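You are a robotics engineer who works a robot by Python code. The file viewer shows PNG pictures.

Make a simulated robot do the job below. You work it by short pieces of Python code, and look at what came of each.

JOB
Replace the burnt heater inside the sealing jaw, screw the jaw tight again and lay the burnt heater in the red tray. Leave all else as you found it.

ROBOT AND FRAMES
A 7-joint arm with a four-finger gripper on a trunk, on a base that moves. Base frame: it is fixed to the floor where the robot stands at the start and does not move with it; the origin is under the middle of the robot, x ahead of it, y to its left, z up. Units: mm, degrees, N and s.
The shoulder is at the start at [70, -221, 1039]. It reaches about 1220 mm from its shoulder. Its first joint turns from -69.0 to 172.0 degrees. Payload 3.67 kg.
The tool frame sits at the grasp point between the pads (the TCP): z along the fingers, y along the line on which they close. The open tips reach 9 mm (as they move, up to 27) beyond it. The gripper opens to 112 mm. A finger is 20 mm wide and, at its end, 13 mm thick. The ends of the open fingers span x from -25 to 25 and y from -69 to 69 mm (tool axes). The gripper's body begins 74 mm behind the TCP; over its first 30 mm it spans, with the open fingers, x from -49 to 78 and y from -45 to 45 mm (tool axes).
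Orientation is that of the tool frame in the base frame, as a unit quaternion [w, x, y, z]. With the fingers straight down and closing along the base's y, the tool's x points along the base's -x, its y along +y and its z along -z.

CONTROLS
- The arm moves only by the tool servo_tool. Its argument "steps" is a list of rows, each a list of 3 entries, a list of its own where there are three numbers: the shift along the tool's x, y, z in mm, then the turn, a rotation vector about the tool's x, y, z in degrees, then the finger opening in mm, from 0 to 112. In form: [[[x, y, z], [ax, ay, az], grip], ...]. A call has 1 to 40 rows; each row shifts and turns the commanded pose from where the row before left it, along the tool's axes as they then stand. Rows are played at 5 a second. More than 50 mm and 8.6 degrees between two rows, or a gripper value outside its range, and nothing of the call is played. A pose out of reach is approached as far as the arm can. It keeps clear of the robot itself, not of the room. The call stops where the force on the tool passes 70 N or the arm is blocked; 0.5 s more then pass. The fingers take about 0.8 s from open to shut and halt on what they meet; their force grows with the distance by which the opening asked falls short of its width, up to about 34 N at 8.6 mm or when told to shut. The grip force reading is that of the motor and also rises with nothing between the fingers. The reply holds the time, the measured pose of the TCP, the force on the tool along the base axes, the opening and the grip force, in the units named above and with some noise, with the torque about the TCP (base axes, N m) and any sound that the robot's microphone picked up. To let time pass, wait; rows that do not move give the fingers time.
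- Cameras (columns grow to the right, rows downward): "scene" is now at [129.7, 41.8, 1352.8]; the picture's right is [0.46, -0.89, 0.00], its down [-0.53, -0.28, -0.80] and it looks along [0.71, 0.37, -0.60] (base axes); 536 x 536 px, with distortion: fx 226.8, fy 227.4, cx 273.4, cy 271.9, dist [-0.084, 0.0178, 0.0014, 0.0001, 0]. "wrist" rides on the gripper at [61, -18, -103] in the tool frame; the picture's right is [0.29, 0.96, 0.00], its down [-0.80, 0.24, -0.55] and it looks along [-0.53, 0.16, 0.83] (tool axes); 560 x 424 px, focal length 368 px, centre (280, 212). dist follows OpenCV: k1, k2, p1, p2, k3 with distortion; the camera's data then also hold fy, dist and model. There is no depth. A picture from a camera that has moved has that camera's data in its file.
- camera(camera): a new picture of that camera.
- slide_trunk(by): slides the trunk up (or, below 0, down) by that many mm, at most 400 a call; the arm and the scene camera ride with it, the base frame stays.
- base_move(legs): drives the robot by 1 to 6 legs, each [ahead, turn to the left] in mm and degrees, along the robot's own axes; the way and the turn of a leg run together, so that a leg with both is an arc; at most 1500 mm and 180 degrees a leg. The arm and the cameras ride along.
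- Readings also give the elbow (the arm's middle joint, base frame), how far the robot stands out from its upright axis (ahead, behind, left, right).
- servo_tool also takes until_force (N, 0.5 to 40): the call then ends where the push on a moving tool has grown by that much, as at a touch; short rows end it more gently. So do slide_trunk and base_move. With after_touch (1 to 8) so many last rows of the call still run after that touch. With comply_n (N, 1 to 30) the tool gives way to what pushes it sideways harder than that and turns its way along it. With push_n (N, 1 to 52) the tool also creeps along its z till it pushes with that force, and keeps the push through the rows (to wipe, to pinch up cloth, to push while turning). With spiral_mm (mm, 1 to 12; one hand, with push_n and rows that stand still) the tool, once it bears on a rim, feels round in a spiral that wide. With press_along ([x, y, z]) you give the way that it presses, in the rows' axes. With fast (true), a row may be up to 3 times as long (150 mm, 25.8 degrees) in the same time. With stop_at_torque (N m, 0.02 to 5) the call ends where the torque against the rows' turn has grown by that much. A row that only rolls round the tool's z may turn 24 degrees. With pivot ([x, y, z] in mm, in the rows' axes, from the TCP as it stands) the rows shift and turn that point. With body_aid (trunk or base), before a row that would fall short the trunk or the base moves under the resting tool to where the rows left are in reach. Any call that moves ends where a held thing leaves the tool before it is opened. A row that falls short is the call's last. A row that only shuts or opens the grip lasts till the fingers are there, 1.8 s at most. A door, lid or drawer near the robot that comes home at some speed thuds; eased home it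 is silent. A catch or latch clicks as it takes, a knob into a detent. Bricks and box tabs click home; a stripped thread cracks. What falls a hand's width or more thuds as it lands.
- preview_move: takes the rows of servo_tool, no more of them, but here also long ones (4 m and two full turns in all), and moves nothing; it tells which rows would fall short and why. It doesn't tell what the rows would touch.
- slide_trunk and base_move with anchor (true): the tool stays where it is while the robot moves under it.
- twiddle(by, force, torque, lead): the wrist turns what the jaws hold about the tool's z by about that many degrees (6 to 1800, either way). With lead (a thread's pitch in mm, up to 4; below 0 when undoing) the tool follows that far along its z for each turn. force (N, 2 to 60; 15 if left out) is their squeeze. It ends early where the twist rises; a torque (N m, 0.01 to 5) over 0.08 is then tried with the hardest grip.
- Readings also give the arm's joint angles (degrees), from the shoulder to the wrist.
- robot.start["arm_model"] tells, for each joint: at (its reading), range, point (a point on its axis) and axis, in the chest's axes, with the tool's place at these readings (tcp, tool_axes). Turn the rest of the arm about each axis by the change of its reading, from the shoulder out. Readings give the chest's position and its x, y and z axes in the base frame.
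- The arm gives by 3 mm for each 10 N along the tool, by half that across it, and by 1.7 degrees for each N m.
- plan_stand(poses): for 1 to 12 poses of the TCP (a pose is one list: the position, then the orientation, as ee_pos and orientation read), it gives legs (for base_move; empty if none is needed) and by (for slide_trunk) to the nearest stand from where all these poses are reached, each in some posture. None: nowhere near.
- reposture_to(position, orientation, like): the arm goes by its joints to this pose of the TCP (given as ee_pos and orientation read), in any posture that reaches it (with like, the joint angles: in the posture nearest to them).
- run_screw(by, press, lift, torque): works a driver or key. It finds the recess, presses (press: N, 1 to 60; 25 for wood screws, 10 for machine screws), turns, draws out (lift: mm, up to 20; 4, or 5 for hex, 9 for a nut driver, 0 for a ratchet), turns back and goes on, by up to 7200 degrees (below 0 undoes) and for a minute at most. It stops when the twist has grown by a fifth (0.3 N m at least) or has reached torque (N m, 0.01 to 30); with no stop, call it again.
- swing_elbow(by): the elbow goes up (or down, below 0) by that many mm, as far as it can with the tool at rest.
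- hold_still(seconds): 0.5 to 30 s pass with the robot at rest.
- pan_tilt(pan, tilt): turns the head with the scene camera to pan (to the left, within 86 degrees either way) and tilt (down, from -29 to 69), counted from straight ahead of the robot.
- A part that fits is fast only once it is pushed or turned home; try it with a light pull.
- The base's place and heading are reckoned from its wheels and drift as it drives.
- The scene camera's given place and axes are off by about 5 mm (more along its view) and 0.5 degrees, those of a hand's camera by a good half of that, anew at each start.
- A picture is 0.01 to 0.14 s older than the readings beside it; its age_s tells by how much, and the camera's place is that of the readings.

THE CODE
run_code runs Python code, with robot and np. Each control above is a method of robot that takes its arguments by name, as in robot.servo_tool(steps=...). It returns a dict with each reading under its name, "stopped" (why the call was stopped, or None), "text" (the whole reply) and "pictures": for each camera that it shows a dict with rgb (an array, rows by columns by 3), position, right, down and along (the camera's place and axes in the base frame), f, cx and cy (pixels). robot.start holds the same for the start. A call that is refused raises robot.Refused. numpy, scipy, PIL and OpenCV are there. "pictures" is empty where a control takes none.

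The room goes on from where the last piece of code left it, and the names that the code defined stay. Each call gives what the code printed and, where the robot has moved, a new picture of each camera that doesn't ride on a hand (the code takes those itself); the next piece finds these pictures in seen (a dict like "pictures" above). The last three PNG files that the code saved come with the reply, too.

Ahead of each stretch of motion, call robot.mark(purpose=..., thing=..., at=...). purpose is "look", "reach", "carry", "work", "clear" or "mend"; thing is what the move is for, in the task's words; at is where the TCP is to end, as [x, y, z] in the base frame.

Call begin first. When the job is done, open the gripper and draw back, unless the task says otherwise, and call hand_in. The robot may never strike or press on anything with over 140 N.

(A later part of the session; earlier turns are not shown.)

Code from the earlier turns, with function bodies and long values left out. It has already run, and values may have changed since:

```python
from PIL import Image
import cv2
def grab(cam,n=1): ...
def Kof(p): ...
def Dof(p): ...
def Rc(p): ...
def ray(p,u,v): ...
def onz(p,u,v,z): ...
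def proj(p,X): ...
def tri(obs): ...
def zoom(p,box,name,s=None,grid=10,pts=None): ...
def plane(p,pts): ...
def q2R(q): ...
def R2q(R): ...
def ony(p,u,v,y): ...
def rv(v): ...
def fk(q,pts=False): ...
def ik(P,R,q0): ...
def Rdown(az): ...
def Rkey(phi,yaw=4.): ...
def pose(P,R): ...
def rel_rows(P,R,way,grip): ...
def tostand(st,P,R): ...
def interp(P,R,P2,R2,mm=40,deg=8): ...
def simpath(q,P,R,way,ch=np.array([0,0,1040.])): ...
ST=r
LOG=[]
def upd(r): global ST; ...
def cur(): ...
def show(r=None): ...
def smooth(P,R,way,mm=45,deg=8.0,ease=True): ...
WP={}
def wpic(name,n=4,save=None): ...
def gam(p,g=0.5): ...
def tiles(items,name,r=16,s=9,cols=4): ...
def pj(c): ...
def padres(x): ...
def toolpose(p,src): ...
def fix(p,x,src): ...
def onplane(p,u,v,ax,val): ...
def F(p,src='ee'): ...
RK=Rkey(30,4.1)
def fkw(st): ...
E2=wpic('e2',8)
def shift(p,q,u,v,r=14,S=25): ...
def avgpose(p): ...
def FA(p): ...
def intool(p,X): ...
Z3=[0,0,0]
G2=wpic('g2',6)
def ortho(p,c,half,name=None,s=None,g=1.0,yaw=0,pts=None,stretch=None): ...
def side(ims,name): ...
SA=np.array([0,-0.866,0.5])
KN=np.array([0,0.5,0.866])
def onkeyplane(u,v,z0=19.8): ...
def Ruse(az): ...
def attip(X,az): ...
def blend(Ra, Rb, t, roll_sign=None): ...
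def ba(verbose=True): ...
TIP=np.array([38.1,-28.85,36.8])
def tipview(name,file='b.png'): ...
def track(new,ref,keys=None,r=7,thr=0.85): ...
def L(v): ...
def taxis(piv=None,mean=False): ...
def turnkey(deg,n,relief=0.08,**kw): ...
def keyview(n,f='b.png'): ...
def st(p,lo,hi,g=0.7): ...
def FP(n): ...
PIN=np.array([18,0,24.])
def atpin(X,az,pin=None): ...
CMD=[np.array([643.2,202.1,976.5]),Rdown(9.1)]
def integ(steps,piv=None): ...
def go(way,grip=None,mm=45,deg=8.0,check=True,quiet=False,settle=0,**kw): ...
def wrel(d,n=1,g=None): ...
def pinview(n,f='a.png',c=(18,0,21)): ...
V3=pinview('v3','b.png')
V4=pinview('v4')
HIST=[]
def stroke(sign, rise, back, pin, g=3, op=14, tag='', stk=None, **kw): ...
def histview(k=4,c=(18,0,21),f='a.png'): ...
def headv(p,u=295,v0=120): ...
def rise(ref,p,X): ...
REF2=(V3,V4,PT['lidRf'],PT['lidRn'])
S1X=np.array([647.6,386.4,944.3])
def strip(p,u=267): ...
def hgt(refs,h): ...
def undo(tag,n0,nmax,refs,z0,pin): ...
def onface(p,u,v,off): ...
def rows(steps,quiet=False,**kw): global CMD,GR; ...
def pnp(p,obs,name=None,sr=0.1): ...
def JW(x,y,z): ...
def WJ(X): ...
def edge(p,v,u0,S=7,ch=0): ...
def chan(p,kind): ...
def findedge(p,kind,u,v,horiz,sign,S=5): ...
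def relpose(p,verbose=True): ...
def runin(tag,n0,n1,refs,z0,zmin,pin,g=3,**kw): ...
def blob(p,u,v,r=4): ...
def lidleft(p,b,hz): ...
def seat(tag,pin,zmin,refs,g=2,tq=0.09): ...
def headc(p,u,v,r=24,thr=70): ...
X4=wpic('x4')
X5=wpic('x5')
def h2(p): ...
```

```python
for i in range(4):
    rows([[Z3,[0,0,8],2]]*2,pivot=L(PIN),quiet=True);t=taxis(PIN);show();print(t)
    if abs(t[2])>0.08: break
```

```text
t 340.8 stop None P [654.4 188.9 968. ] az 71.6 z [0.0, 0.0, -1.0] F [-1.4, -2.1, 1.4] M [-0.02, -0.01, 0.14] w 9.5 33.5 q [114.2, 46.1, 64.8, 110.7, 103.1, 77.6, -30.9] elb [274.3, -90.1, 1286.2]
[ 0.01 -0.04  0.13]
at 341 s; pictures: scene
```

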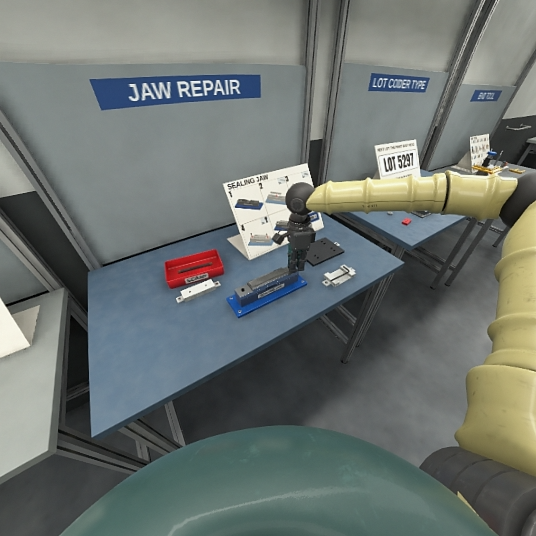

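```python
robot.mark(purpose='clear',thing='right screw',at=L(cur()[0]+[0,0,16]))
rows([[Z3,Z3,15]],quiet=True)
X6=wpic('x6',12)
zoom(st(X6,0,110),(270,95,320,140),'c.png')
ortho(FA(X6),onz(FA(X6),295.5,118,944.8),7,'b.png',s=50,stretch=(0,110))
KG=np.array([576.6,29.8,914.8])
robot.mark(purpose='reach',thing='hex key',at=L(KG))
P,R=CMD
go([(P+[0,0,18],R),([620,130,1000],Rdown(0)@rv([8,0,0])),([565,45,975],Rdown(-72)@rv([26,0,0])),(KG-RK[:,2]*40,RK),(KG-RK[:,2]*15,RK)],grip=12,settle=3)
E3=wpic('e3',8)
side([Image.fromarray(p['rgb'][:250,200:400]).resize((600,750),Image.BICUBIC) for p in (E2,E3)],'a.png')
```

```text
t 346.7 stop None P [567.7  28.7 928.1] az -86.0 z [0.503, 0.035, -0.864] F [0.3, -0.4, 0.0] M [0.03, 0.01, 0.01] w 12.4 0.0 q [123.0, 76.8, 50.8, 125.0, 77.7, 52.7, 118.5] elb [17.2, -158.3, 1202.7]
    err [-1.12 -0.46  0.24]
    {'mean force': [0.57, -0.04, -0.23]}
at 347 s; pictures: scene, c.png, b.png, a.png
```

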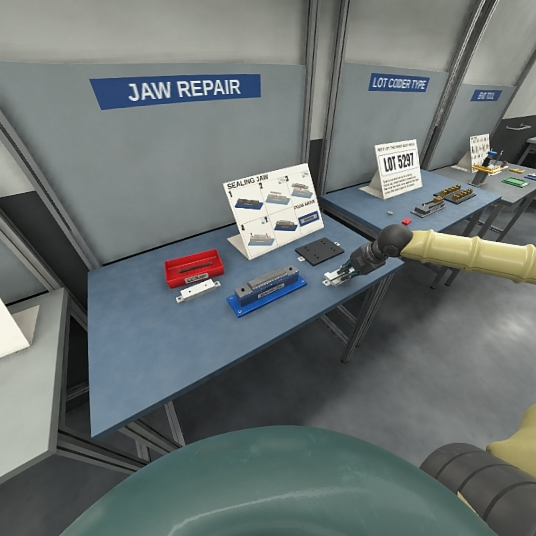

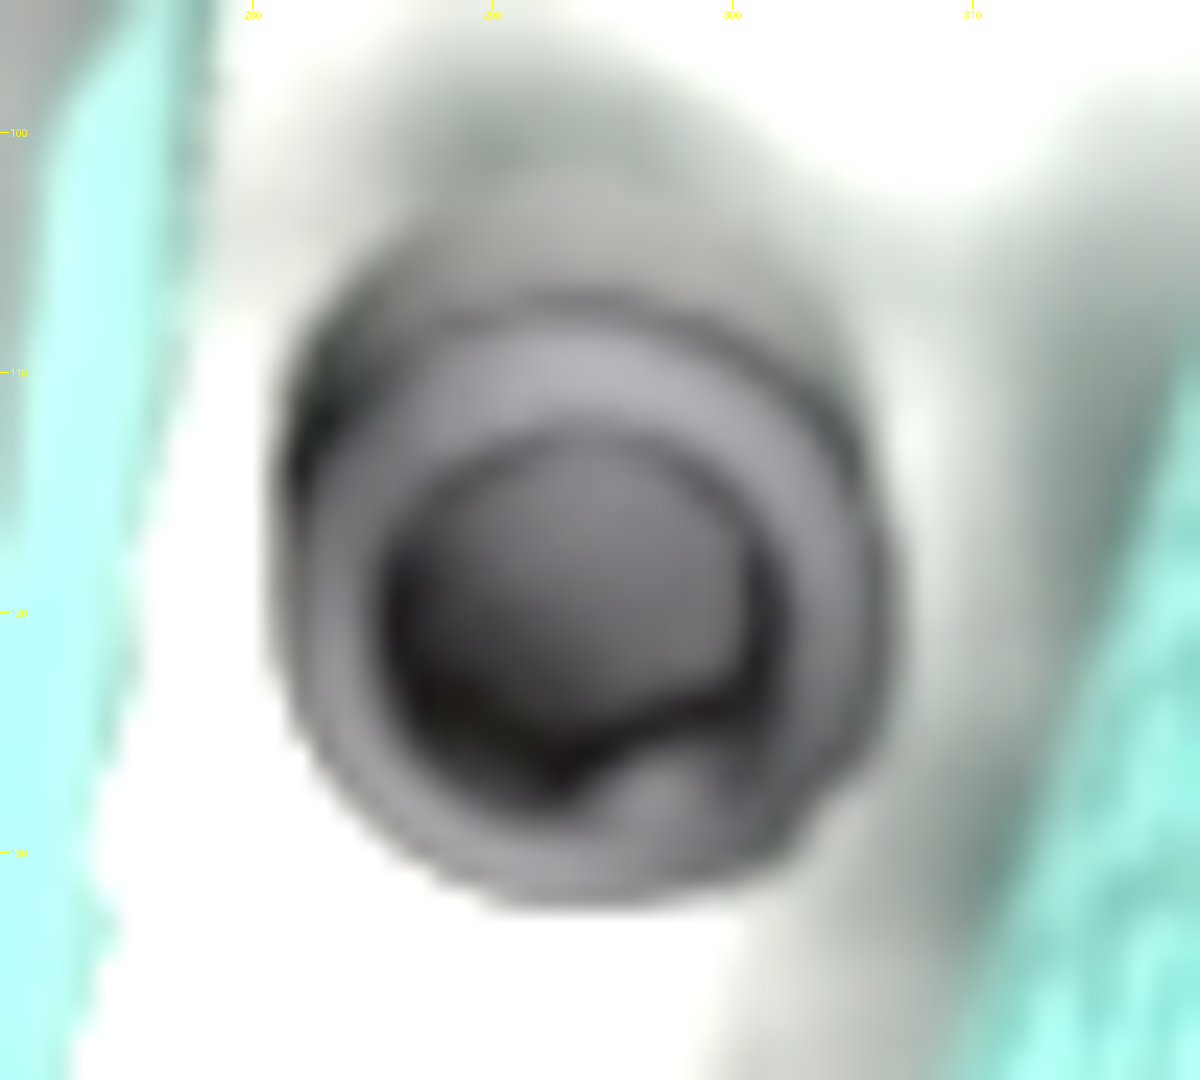

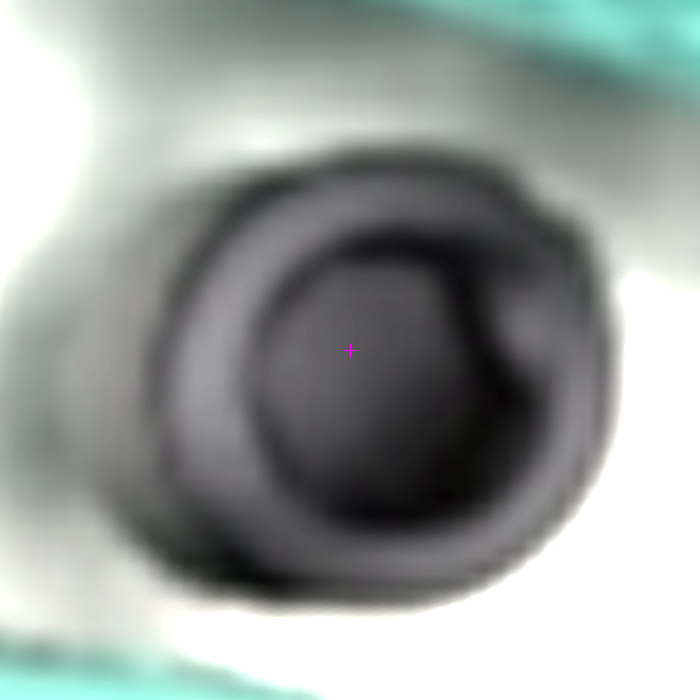

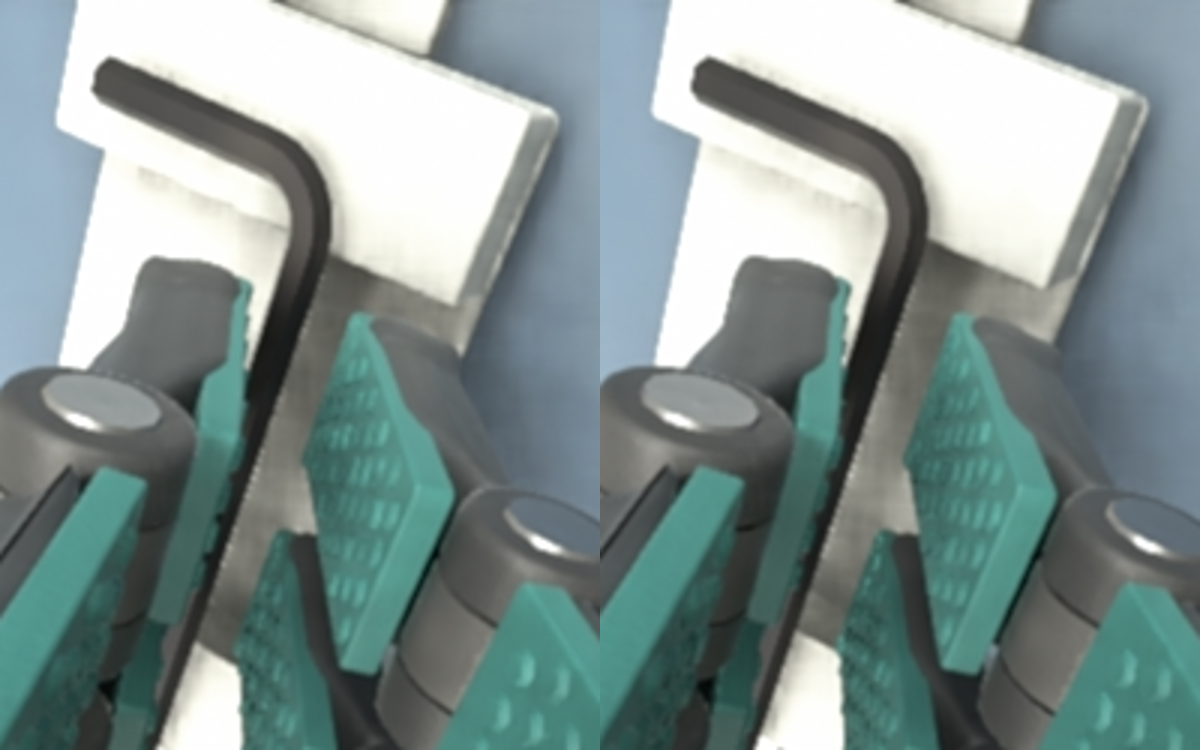

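```python
rows([[[0,0,6],Z3,12],[[0,0,5],Z3,12],[[0,0,2.5],Z3,12],[[0,0,1.5],Z3,12],[[0,0,1.2],Z3,12]],until_force=3)
G3=wpic('g3',4)
rows([[[0,0,0.8],Z3,0],[Z3,Z3,0]])
G4=wpic('g4',6);KGRASP2=cur()
robot.mark(purpose='carry',thing='hex key to the left screw',at=L(attip(S1X,144)[0]))
rows(wrel([0,0,5])+wrel([0,0,15])+wrel([0,0,25]))
G5=wpic('g5',8)
zoom(G5,(200,0,340,140),'a.png',pts=[(231.5,28),(285,53),(304.5,100)])
side([Image.fromarray(p['rgb'][:150,200:400]).resize((600,450),Image.BICUBIC) for p in (G2,G4)],'b.png')
```

```text
t 348.6 stop stopped in row 5: the force on the tool changed by as much as was asked; the commanded pose now lies on the row's line, as far along as the tool got P [576.8  30.  914.9] az -86.0 z [0.503, 0.035, -0.864] F [0.1, 0.2, 0.7] M [0.01, 0.03, 0.0] w 12.1 0.0 q [121.6, 75.3, 50.1, 123.9, 76.6, 50.8, 119.4] elb [29.8, -160.8, 1203.1]
    err [-0.03  0.03  0.18]
t 349.4 stop None P [577.2  30.2 914.6] az -86.0 z [0.503, 0.035, -0.864] F [0.6, 1.0, 0.9] M [0.05, -0.02, 0.0] w 5.6 32.4 q [121.5, 75.3, 50.1, 123.9, 76.7, 50.7, 119.4] elb [29.8, -160.8, 1203.1]
    err [-0.01  0.19  0.49]
t 350.4 stop None P [578.3  30.5 957.4] az -86.0 z [0.503, 0.035, -0.864] F [0.3, 0.3, 0.9] M [-0.04, -0.03, -0.03] w 5.6 32.4 q [125.1, 75.5, 51.7, 124.0, 81.0, 54.5, 117.7] elb [24.3, -154.1, 1212.8]
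    err [ 0.87  0.4  -1.32]
at 350 s; pictures: scene, a.png, b.png
```

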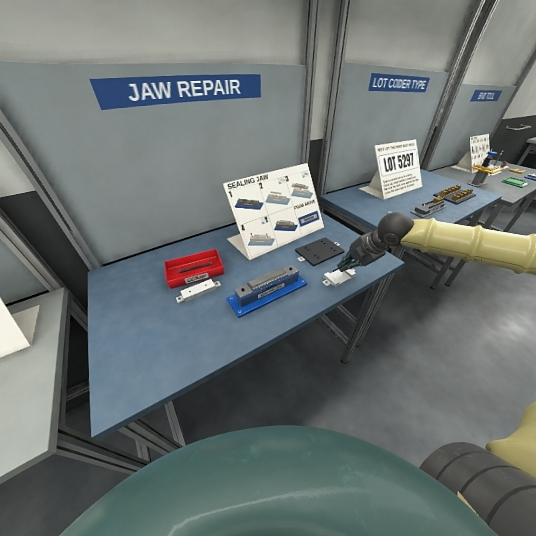

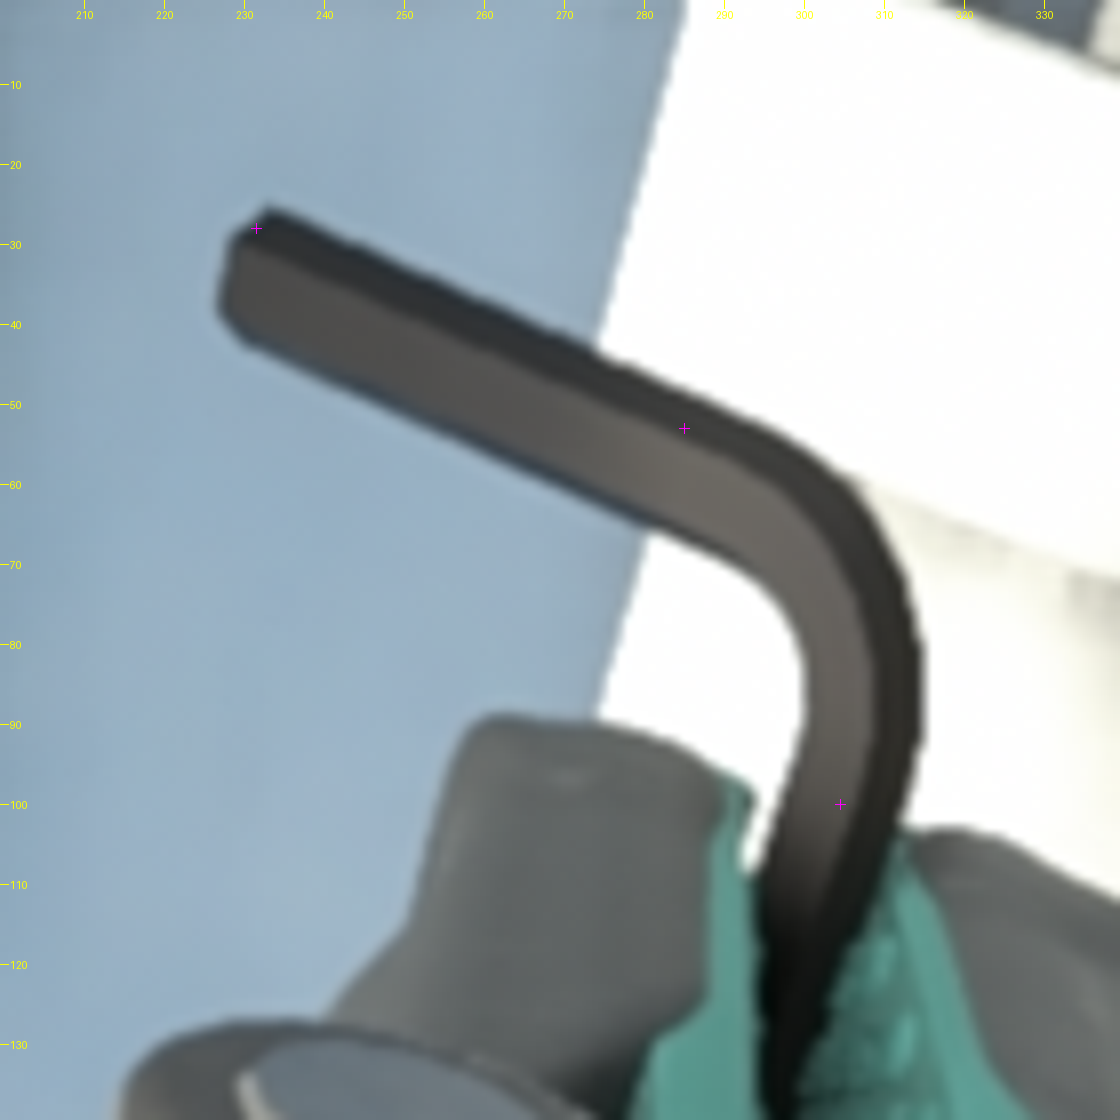

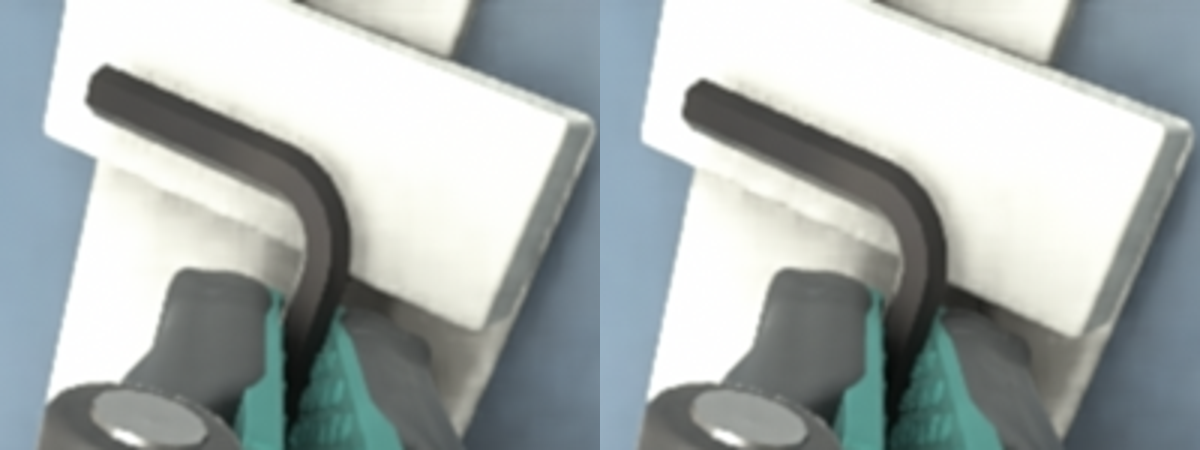

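```python
TIP=TIP+onkeyplane(230.5,32.6,19.1)-onkeyplane(231.5,28);print(TIP)
SK1=np.array([647.6,386.5,944.4]);SK2=np.array([660.5,206.8,944.9])
P,R=CMD;P2,R2=attip(SK1+[0,0,6],144)
way=[(P+(P2-P)*t+[0,0,h],blend(R,R2,tt,-1)) for t,tt,h in [(.25,.3,45),(.6,.65,50),(.96,.97,20),(1,1,0)]]
print(robot.preview_move(steps=rel_rows(P,R,way+[attip(SK1,a) for a in (144,110,80)],0))['text'])
print([(p+r@TIP).round(0) for p,r in smooth(P,R,way)][::3])
go(way,settle=3)
def sockview(n,SK):
    p=tipview(n);u,v=proj(FA(p),SK)[0]
    a=cv2.cvtColor(WP['n']['rgb'],cv2.COLOR_RGB2GRAY).astype(np.float32);b=cv2.cvtColor(p['rgb'],cv2.COLOR_RGB2GRAY).astype(np.float32)
    t=np.clip(a[10:38,198:220],30,90);m=cv2.matchTemplate(np.clip(b[0:70,175:260],30,90),t,cv2.TM_CCOEFF_NORMED);j,i=np.unravel_index(m.argmax(),m.shape)
    sub=lambda l,c,r_:0.5*(l-r_)/(l-2*c+r_)
    di=sub(*m[j,i-1:i+2]) if 0<i<m.shape[1]-1 else 0;dj=sub(*m[j-1:j+2,i]) if 0<j<m.shape[0]-1 else 0
    uv=np.array([224.5+175+i+di-198,26.6+j+dj-10]);Pa,Ra=avgpose(p);d=onz(FA(p),*uv,SK[2])-(Pa+Ra@TIP)
    print('socket px',uv,'pred',np.array([u,v]),'score %.2f'%m.max(),'socket-tip',d,'by pose',SK-(Pa+Ra@TIP));return d,SK-(Pa+Ra@TIP)
d,d2=sockview('t1',SK1)
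```

```text
[ 36.73 -28.82  36.08]
every row is in reach
[array([626.,   3., 948.]), array([643.,  49., 979.]), array([ 653.,   99., 1002.]), array([ 655.,  151., 1016.]), array([ 651.,  200., 1025.]), array([ 644.,  245., 1028.]), array([ 636.,  285., 1022.]), array([ 633.,  319., 1010.]), array([635., 350., 993.]), array([645., 381., 966.])]
t 356.8 stop None P [665.1 353.9 994.4] az 144.0 z [0.507, 0.702, -0.5] F [-0.6, 0.5, -0.4] M [0.01, 0.01, 0.0] w 5.6 32.3 q [100.8, 56.3, 72.8, 125.0, 103.5, 20.5, -104.8] elb [212.5, -133.6, 1188.8]
    err [-1.87  2.11  0.79]
    {'mean force': [0.01, 0.62, -0.59]}
socket px [214.27  37.1 ] pred [212.19  38.13] score 0.97 socket-tip [ 3.61 -1.29 -6.89] by pose [ 3.28 -2.37 -6.89]
at 357 s; pictures: scene, b.png
```

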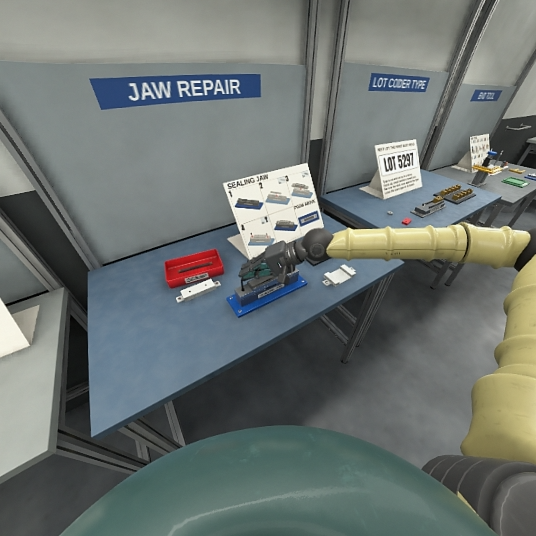

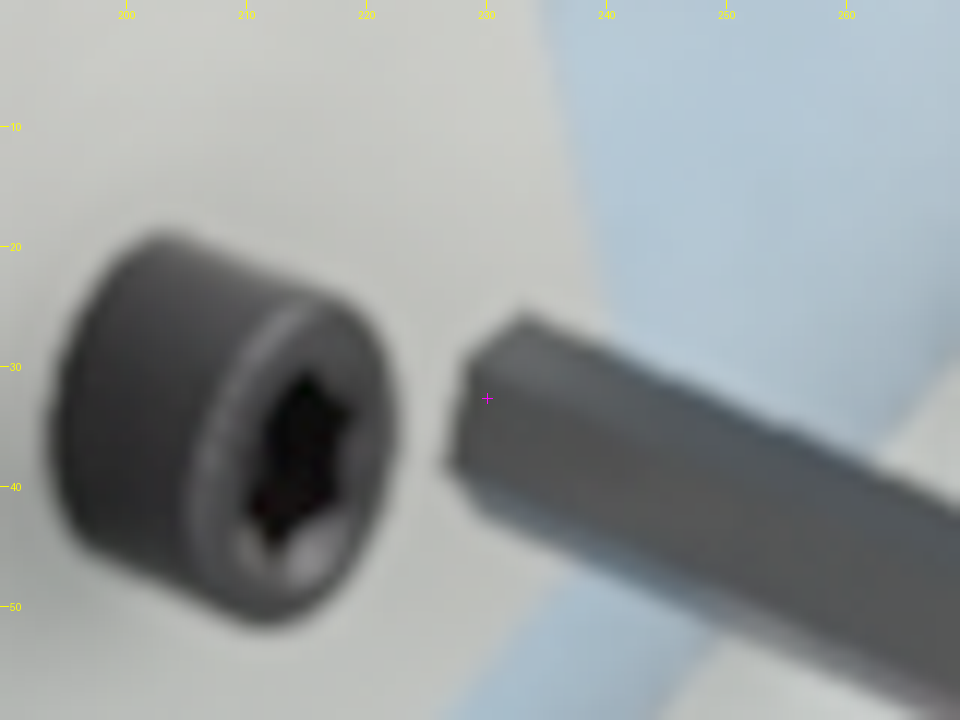

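```python
rows(wrel([2.4,-0.6,-4.4],2)+[[Z3,Z3,0]]*2)
d,d2=sockview('t2',SK1)
```

```text
t 357.8 stop None P [667.2 352.  988.4] az 144.0 z [0.508, 0.702, -0.498] F [-0.4, -0.1, 0.1] M [0.0, -0.04, 0.02] w 5.6 32.5 q [100.2, 56.1, 72.9, 124.4, 103.8, 20.3, -105.7] elb [215.0, -133.1, 1184.7]
    err [-1.75  0.64 -0.64]
    {'mean force': [0.23, -0.12, -0.39]}
socket px [227.68  31.76] pred [227.68  32.95] score 0.99 socket-tip [-0.32 -0.35 -0.71] by pose [ 0.06 -0.46 -0.71]
at 358 s; pictures: scene, b.png
```

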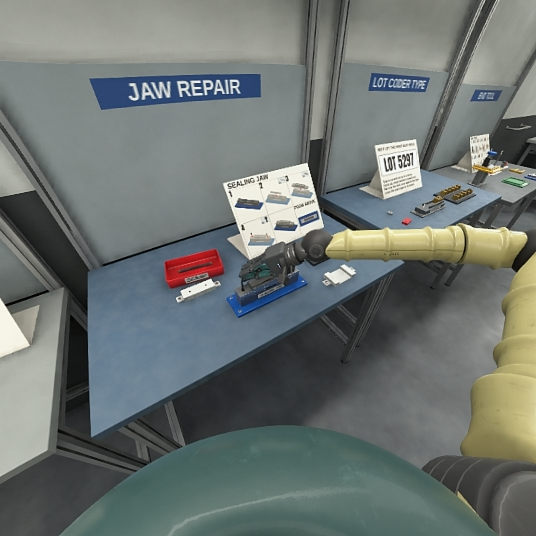

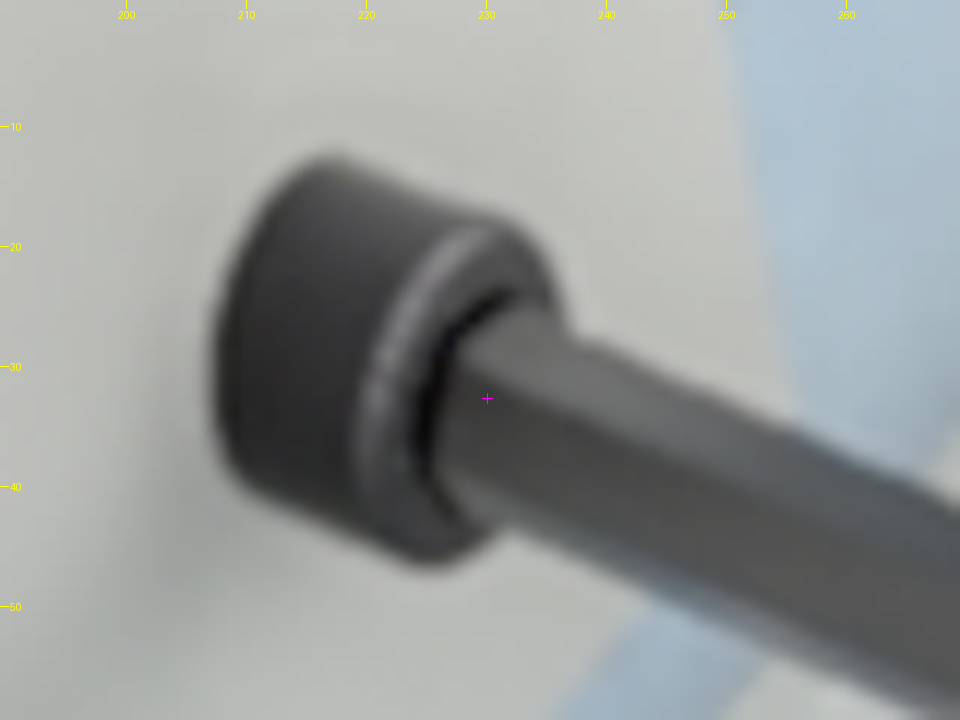

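```python
robot.mark(purpose='work',thing='left screw, tightening with the hex key',at=L(attip(SK1-[0,0,3],115)[0]))
rows(wrel([-0.4,0,-1.2])+[[Z3,Z3,0]]*6,push_n=9,press_along=L(SA))
d,d2=sockview('t3',SK1)
def keyview(n,f='a.png'):
    p=wpic(n);zoom(gam(p,.6),(190,0,350,300),f,s=4,pts=[(230.5,32.6),(283.5,57.3),(304.5,100)]);return p
if d2[2]>2:
    r=turnkey(-36,12,push_n=9,press_along=L(SA),stop_at_torque=0.3);print(r['stopped'])
    keyview('t4')
```

```text
t 359.4 stop None P [667.9 351.4 982.2] az 143.9 z [0.51, 0.705, -0.493] F [2.5, -0.1, 8.5] M [0.25, 0.06, -0.1] w 5.6 32.6 q [99.8, 56.2, 72.6, 124.4, 103.4, 19.6, -105.5] elb [216.7, -134.6, 1182.9]
    err [ 0.15 -0.33  1.5 ]
    {'mean force': [2.42, 0.1, 5.8]}
socket px [238.41  36.48] pred [239.47  36.67] score 0.99 socket-tip [-0.84 -0.89  4.34] by pose [-0.41 -0.39  4.34]
az 117.7 tip [649.32 386.41 940.15] F [0.9, 0.8, -0.5] T [-0.05 -0.02  0.03] w 5.6 32.4
stopped in row 10: the torque grew by the amount asked; the commanded pose is now the measured one
at 362 s; pictures: scene, b.png, a.png
```

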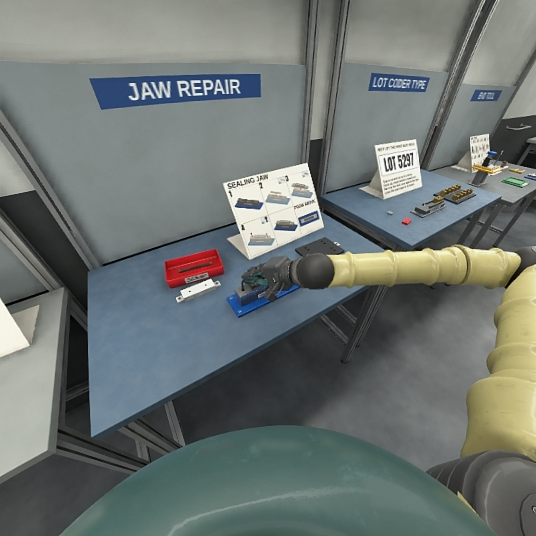

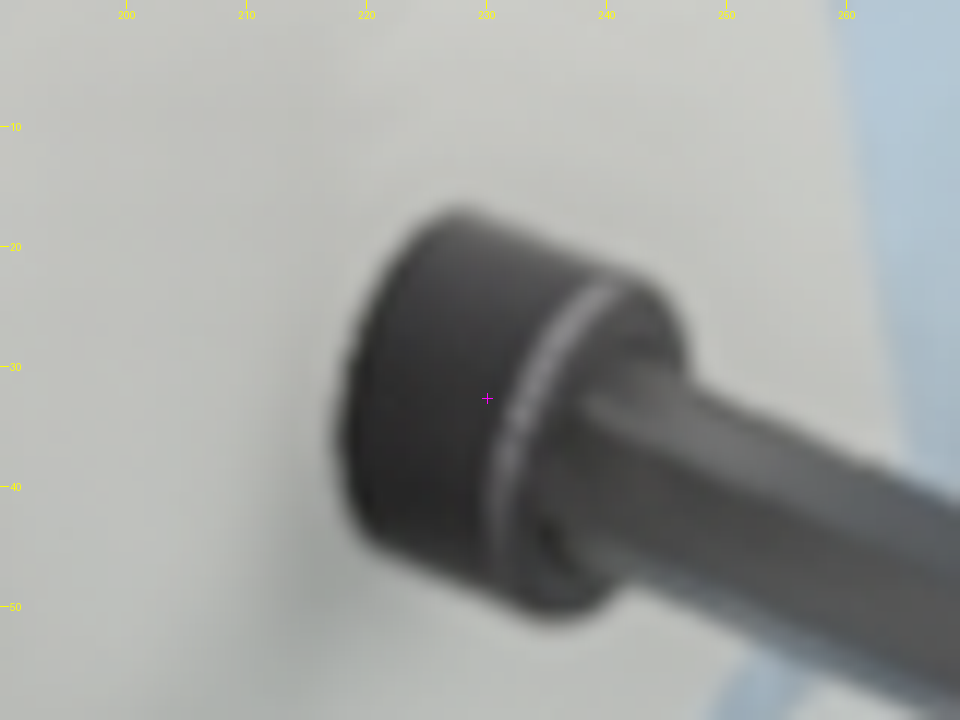

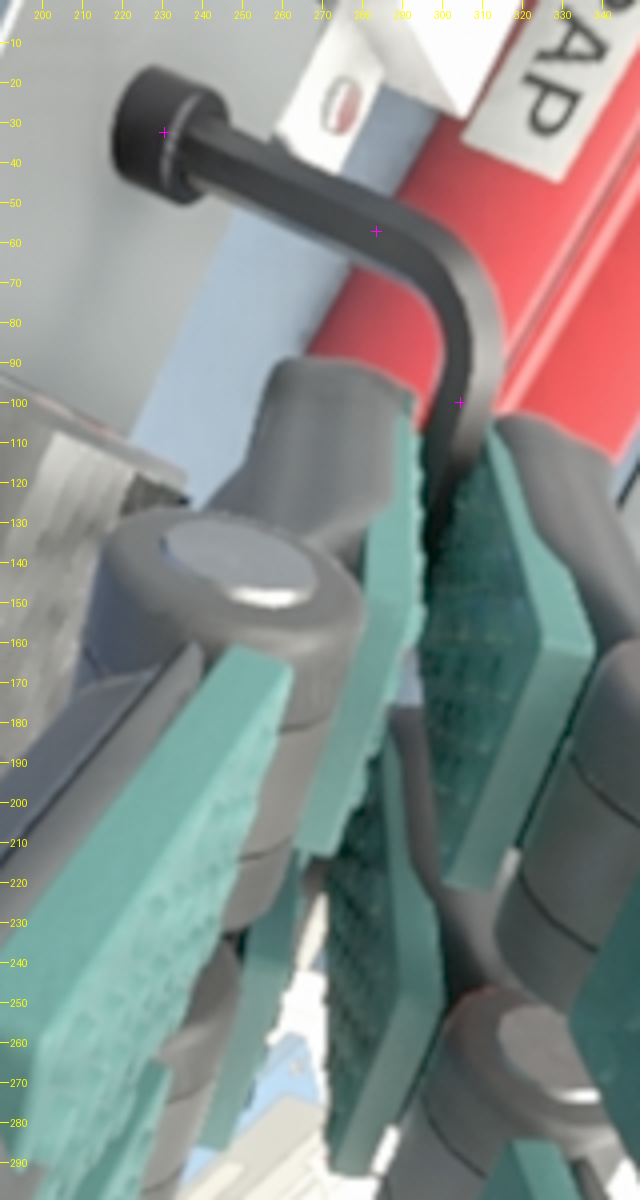

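```python
rows(wrel([0,0,-1.2]),quiet=True)
for i in range(5):
    r=turnkey(-1.5,1,relief=0.03)
    if abs(taxis()[2])>0.65 or np.linalg.norm(r['wrist_force'])>25: break
keyview('t5');
```

```text
az 116.9 tip [649.95 387.05 940.47] F [1.1, 0.6, 5.1] T [-0.24 -0.06  0.38] w 5.6 32.3
az 115.6 tip [648.84 387.41 941.51] F [1.2, 0.8, 4.1] T [-0.29 -0.08  0.48] w 5.6 32.8
az 114.1 tip [649.75 387.7  940.32] F [2.2, -0.2, 4.2] T [-0.3  -0.03  0.59] w 5.6 32.8
az 112.2 tip [650.67 387.16 939.95] F [2.8, 1.2, 3.7] T [-0.29 -0.01  0.57] w 5.6 32.1
az 111.2 tip [648.08 386.16 940.09] F [4.0, 1.3, 4.4] T [-0.32  0.09  0.61] w 5.6 33.0
at 365 s; pictures: scene, a.png
```

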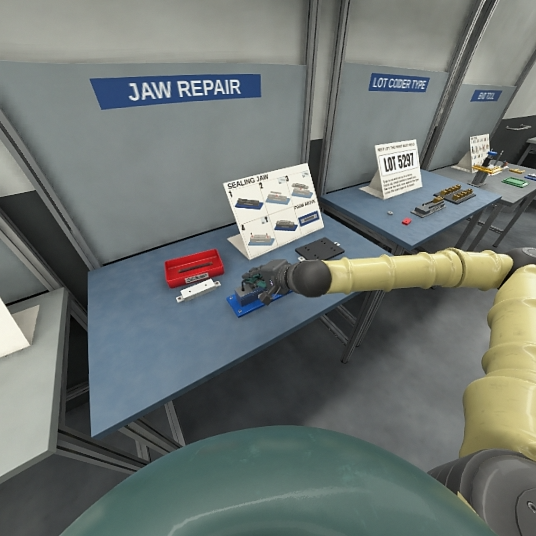

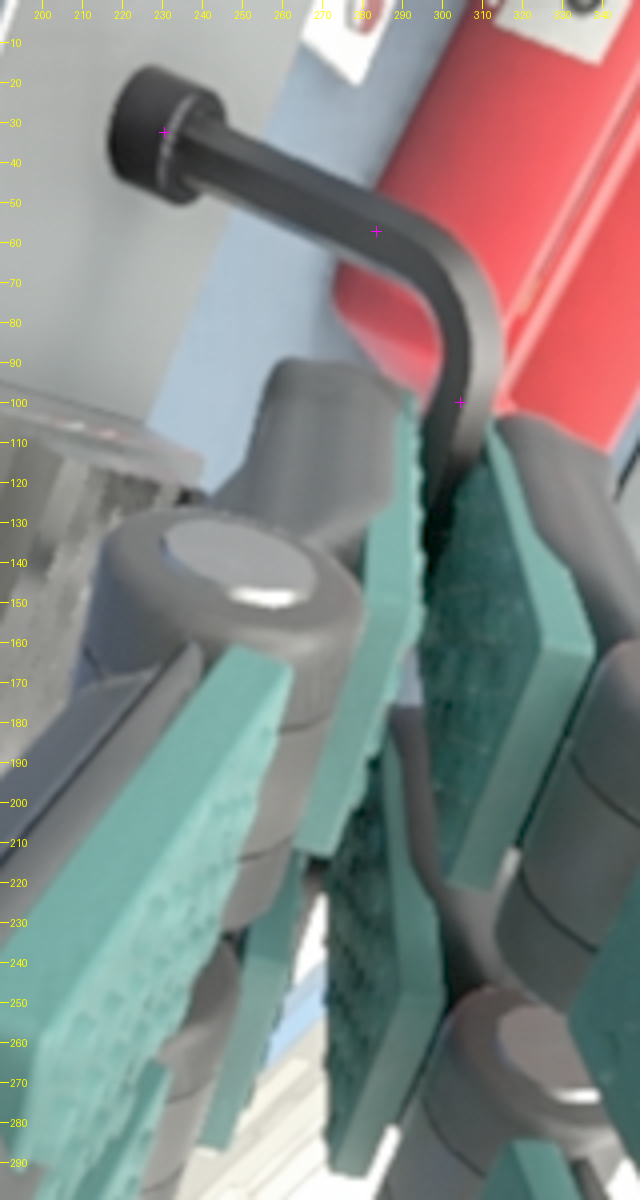

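```python
def slip(ref):
    p=grab('wrist',3)
    def sh(box,lo=40,hi=110):
        x0,y0,x1,y1=box;a=np.clip(ref['rgb'].max(2).astype(np.float32),lo,hi);b=np.clip(p['rgb'].max(2).astype(np.float32),lo,hi)
        m=cv2.matchTemplate(b[max(0,y0-10):y1+10,x0-10:x1+10],a[y0:y1,x0:x1],cv2.TM_CCOEFF_NORMED);j,i=np.unravel_index(m.argmax(),m.shape)
        sub=lambda l,c,r_:0.5*(l-r_)/(l-2*c+r_)
        di=sub(*m[j,i-1:i+2]) if 0<i<m.shape[1]-1 else 0;dj=sub(*m[j-1:j+2,i]) if 0<j<m.shape[0]-1 else 0
        return np.array([i+di-10,j+dj-(y0-max(0,y0-10))])
    return sh((212,14,240,54)),sh((272,56,302,92))
def tighten(goal,ref,nmax=10,step=2.):
    for i in range(nmax):
        r=turnkey(-step,1,relief=0.02);a,b=slip(ref);print('      slip head',a,'bend',b)
        if abs(taxis()[2])>goal or np.linalg.norm(r['wrist_force'])>25 or abs(a[1]-b[1])>2.8 or np.abs(a).max()>5 or abs(r['width']-5.6)>0.7 or r['stopped']: break
tighten(1.15,WP['t4'])
keyview('t6');
```

```text
az 109.2 tip [649.12 387.62 941.48] F [2.3, -0.1, 4.0] T [-0.33 -0.02  0.64] w 5.6 32.4
      slip head [-0.78 -0.08] bend [-0.6  -0.43]
az 107.2 tip [649.61 386.31 940.26] F [3.5, -2.5, 4.8] T [-0.33  0.01  0.69] w 5.6 32.2
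      slip head [-0.73 -0.14] bend [-1.1 -0.1]
az 105.2 tip [649.52 385.97 941.14] F [2.8, 1.8, 3.2] T [-0.48 -0.05  0.67] w 5.6 32.4
      slip head [-1.01 -0.19] bend [-1.13 -0.07]
az 103.2 tip [650.22 386.62 940.99] F [3.0, 0.1, 3.8] T [-0.39  0.03  0.71] w 5.6 32.6
      slip head [-0.91 -0.3 ] bend [-1.   -0.09]
az 101.2 tip [650.28 386.29 940.81] F [2.8, 0.1, 4.5] T [-0.54  0.03  0.72] w 5.6 32.4
      slip head [-1.1  -0.34] bend [-0.99 -0.1 ]
az 99.1 tip [650.84 386.39 940.3 ] F [2.8, -0.9, 3.7] T [-0.44  0.05  0.78] w 5.6 32.7
      slip head [-1.13 -0.59] bend [-1.11  0.1 ]
az 96.9 tip [650.36 387.44 939.88] F [7.5, -4.7, 5.9] T [-0.42  0.22  0.8 ] w 5.6 32.8
      slip head [-1.25 -0.66] bend [-1.09  0.13]
az 95.2 tip [650.48 387.39 939.53] F [3.6, -4.2, 5.2] T [-0.44  0.09  0.84] w 5.6 32.3
      slip head [-1.35 -0.74] bend [-1.17  0.22]
az 93.4 tip [650.24 385.11 939.24] F [3.7, -4.7, 2.1] T [-0.47  0.11  0.86] w 5.9 32.9
      slip head [-1.45 -0.82] bend [-1.41  0.48]
az 91.4 tip [650.11 386.41 940.29] F [3.1, -2.1, 5.4] T [-0.65  0.08  0.77] w 5.9 32.5
      slip head [-1.7  -0.81] bend [-1.42  0.47]
at 370 s; pictures: scene, a.png
```

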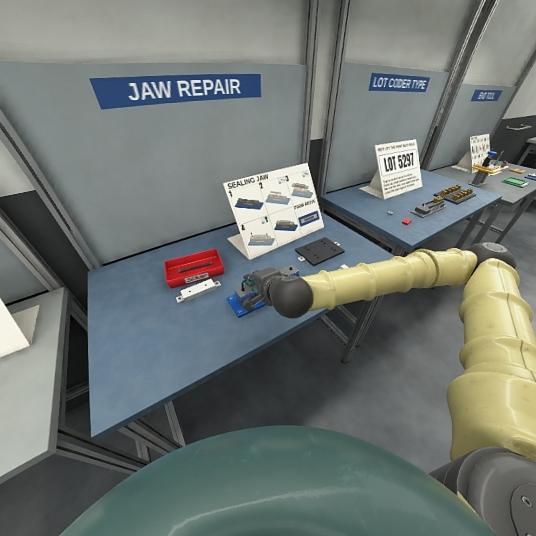

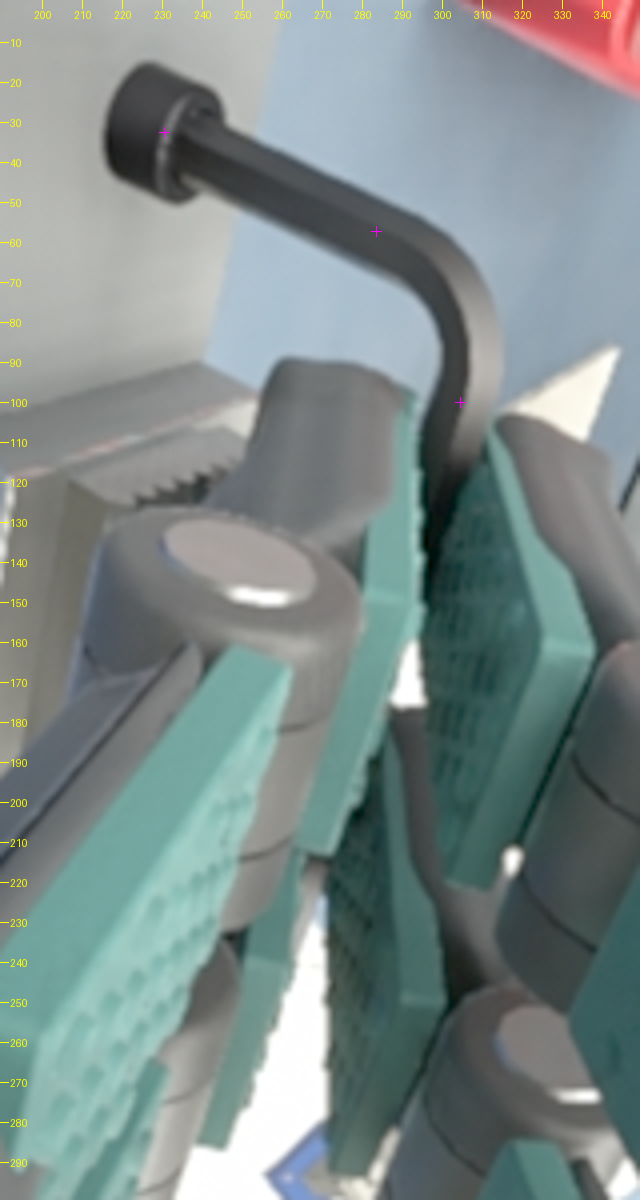

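```python
turnkey(5,2)
robot.mark(purpose='clear',thing='hex key out of the left screw',at=L(cur()[0]+[0,0,10]))
rows(wrel([0,0,4])+wrel([0,0,7]))
T7=wpic('t7',16);d,d2=sockview('t7b',SK1)
Pa,Ra=avgpose(T7);T1=WP['t1']
side([ortho(FA(T1),onz(FA(T1),214.3,37.1,944.4),7,s=40,stretch=(0,70)),ortho(FA(T7),Pa+Ra@TIP+d,7,s=40,stretch=(0,70))],'c.png')
for l in LOG[-22:]:
    ex=[k for k in l if k not in robot.start and not k.startswith(('joints','mean'))]
    if ex: print(l['t'],ex)
```

```text
az 94.7 tip [650.1  385.56 939.23] F [1.2, -1.8, 1.4] T [-0.04  0.04  0.06] w 5.3 32.3
t 371.5 stop None P [634.8 348.  993.5] az 95.2 z [0.868, 0.078, -0.491] F [-0.4, -0.5, -0.1] M [-0.01, -0.01, -0.03] w 5.3 31.6 q [86.3, 50.6, 88.2, 142.0, 26.1, 70.1, -10.7] elb [266.0, -116.0, 1116.8]
    err [-1.32 -0.57 -0.22]
socket px [213.57  24.84] pred [212.95  25.35] score 0.99 socket-tip [-1.46  0.34 -6.19] by pose [-1.73  0.14 -6.19]
362.0 ['stopped in row 10']
at 371 s; pictures: scene, b.png, c.png
```

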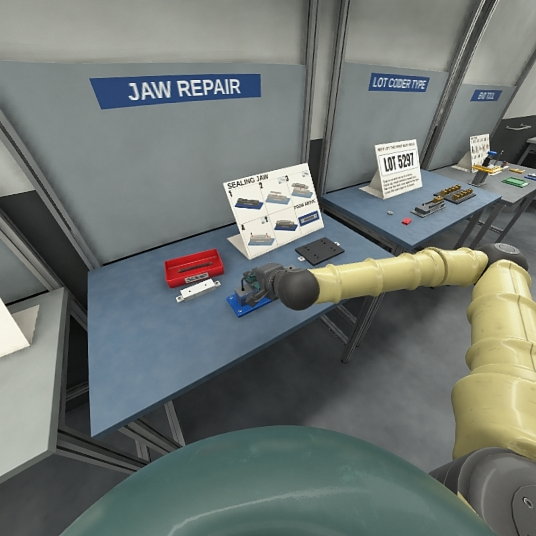

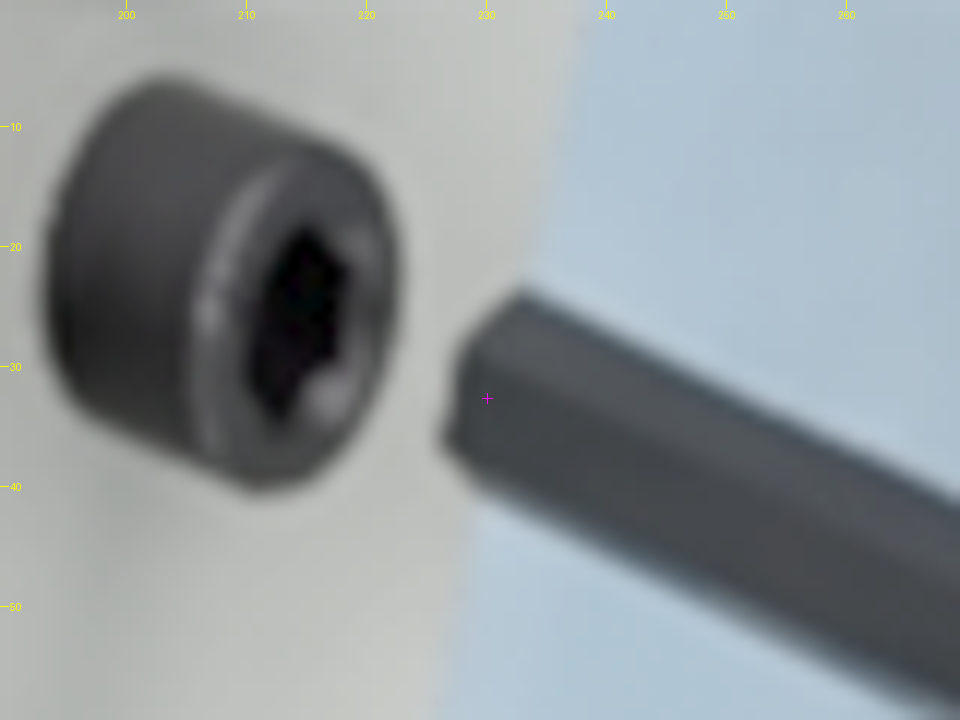

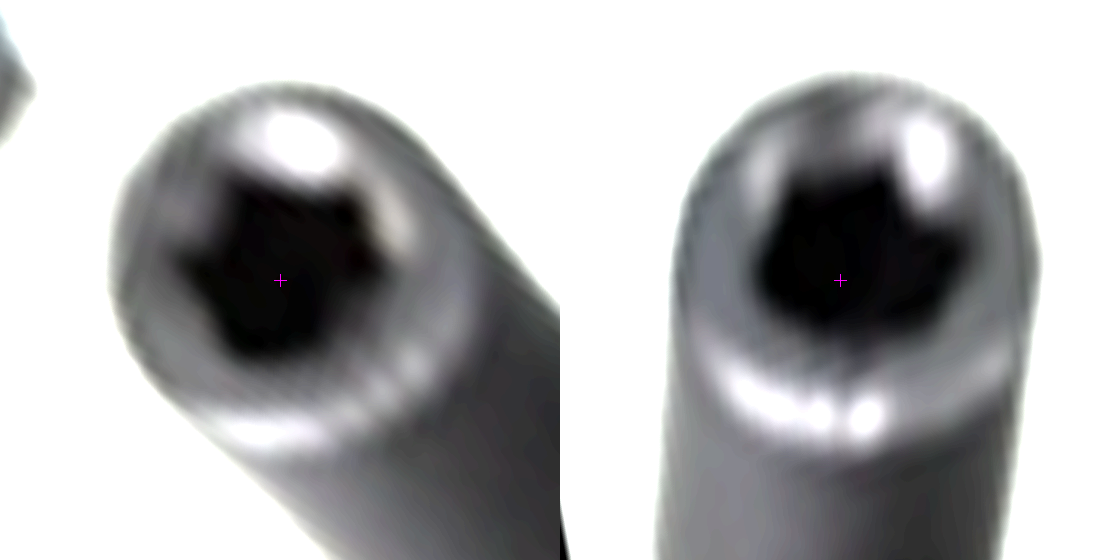

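```python
def tipshift(ref,p):
    a=np.clip(ref['rgb'].max(2).astype(np.float32),60,110);b=np.clip(p['rgb'].max(2).astype(np.float32),60,110)
    m=cv2.matchTemplate(b[14:54,219:252],a[21:47,224:246],cv2.TM_CCOEFF_NORMED);j,i=np.unravel_index(m.argmax(),m.shape)
    sub=lambda l,c,r_:0.5*(l-r_)/(l-2*c+r_)
    return np.array([i+sub(*m[j,i-1:i+2])-5,j+sub(*m[j-1:j+2,i])-7])
ts=tipshift(WP['t1'],T7);print(ts);TIPB=TIP.copy()
TIP=TIPB+onkeyplane(230.5+ts[0],32.6+ts[1],19.1)-onkeyplane(230.5,32.6,19.1);print(TIP)
robot.mark(purpose='carry',thing='hex key, one flat back in the left screw',at=L(attip(SK1,160)[0]))
go([attip(SK1+[0,0,7],115),attip(SK1+[0,0,7],140),attip(SK1+[0,0,4],160)],settle=3)
d,d2=sockview('t8',SK1)
```

```text
[-0.4 -1.8]
[ 37.21 -29.08  36.23]
t 374.2 stop None P [678.4 356.8 990.2] az 159.6 z [0.3, 0.818, -0.491] F [0.3, -0.1, -0.2] M [0.0, 0.01, 0.02] w 5.3 32.6 q [88.8, 54.0, 86.7, 116.2, 128.7, 36.1, -138.4] elb [239.0, -125.5, 1131.8]
    err [ 1.28 -0.92 -1.21]
    {'mean force': [-0.12, -0.09, -0.33]}
socket px [223.97  23.71] pred [222.96  24.24] score 0.97 socket-tip [-1.1   0.89 -3.13] by pose [-1.1   0.34 -3.13]
at 374 s; pictures: scene, b.png
```

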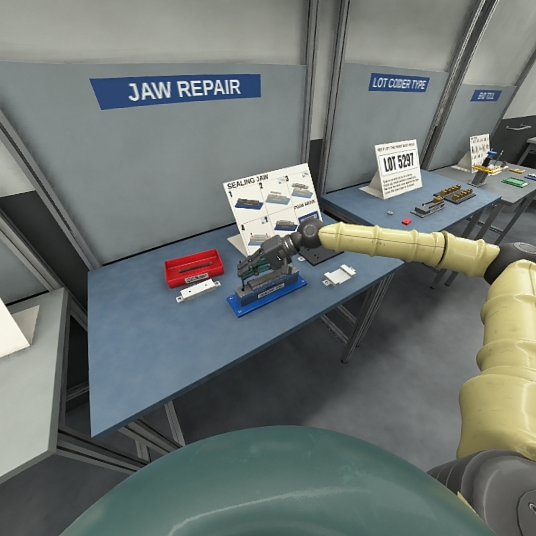

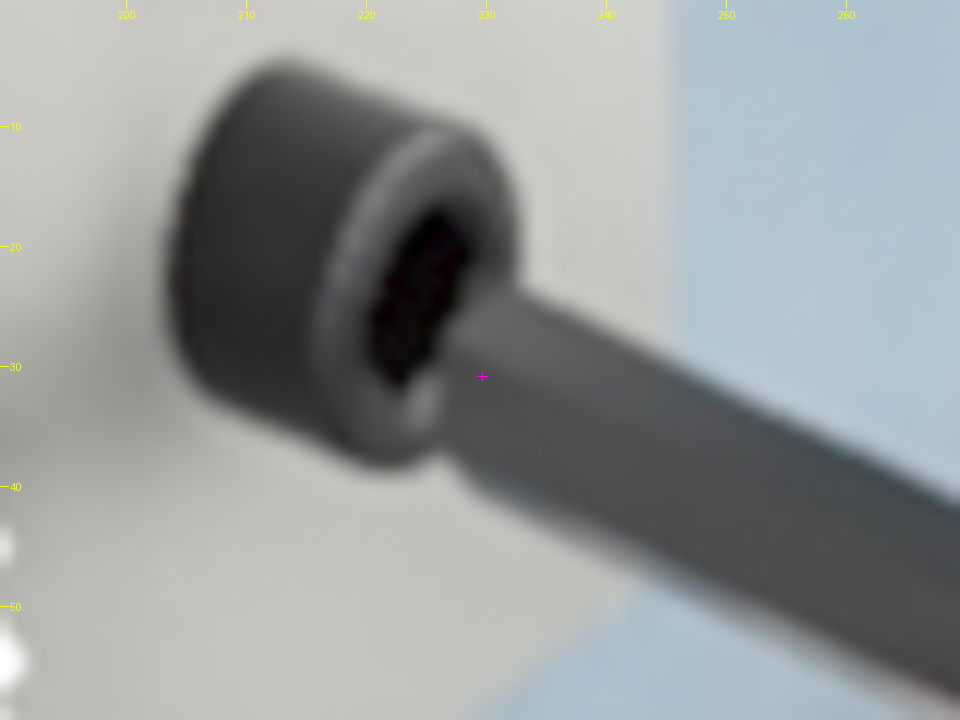

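```python
robot.mark(purpose='work',thing='left screw, tightening with the hex key',at=L(attip(SK1-[0,0,3],130)[0]))
rows(wrel([-0.6,0.3,-2.0])+[[Z3,Z3,0]],quiet=True)
rows([[Z3,Z3,0]]*7,push_n=9,press_along=L(SA))
d,d2=sockview('t9',SK1)
def lever(step,n,ft,fz=6):
    Fw=np.array(ST['wrist_force']);R=cur()[1];Fk=R.T@Fw
    dv=KN*np.clip((Fk@KN-ft)*0.13,-1.3,1.3)+np.array([1,0,0])*Fk[0]*0.04+SA*np.clip((fz-Fw[2])*0.06,-.4,.4)
    r=rows([[dv/n,SA*step/n,0]]*n,quiet=True,pivot=L(TIP));P,R=cur();T=taxis();Fk=R.T@np.array(r['wrist_force']);Mk=R.T@np.array(r['moment'])-np.cross([0,0,.019],Fk)
    print('az %.1f'%np.degrees(np.arctan2(R[1,0],R[0,0])),'Ft %.1f Fz %.1f'%(Fk@KN,r['wrist_force'][2]),'T',T,'grip M',Mk,'w',r['width'],end=' ');return r
def tighten(goal,ref,nmax=10,step=3.,ft=13):
    last=0
    for i in range(nmax):
        r=lever(step,1,min(ft,max(4,ft*(abs(taxis()[2])+0.25)/1.0)));a,b=slip(ref);print('slip',a,b);t=abs(taxis()[2])
        if (t+last)/2>goal or np.linalg.norm(r['wrist_force'])>28 or abs(a[1]-b[1])>2.5 or np.abs(a).max()>4 or abs(r['width']-5.5)>0.8 or r['stopped']: break
        last=t
if d2[2]>2:
    lever(6,2,3);print()
    tighten(1.08,WP['t9'],nmax=9);keyview('t10')
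```

```text
t 376.4 stop None P [676.4 356.6 985.8] az 159.5 z [0.301, 0.817, -0.491] F [1.2, -0.9, 7.8] M [0.18, 0.17, -0.04] w 5.3 32.6 q [88.5, 54.0, 86.5, 116.3, 128.3, 35.6, -138.3] elb [238.9, -127.5, 1127.0]
    err [-0.01 -0.65  1.48]
    {'mean force': [1.35, -0.56, 6.8]}
socket px [234.45  31.02] pred [233.77  33.45] score 0.97 socket-tip [-0.2   0.71  1.48] by pose [0.49 0.32 1.48]
at 376 s; pictures: scene, b.png
```

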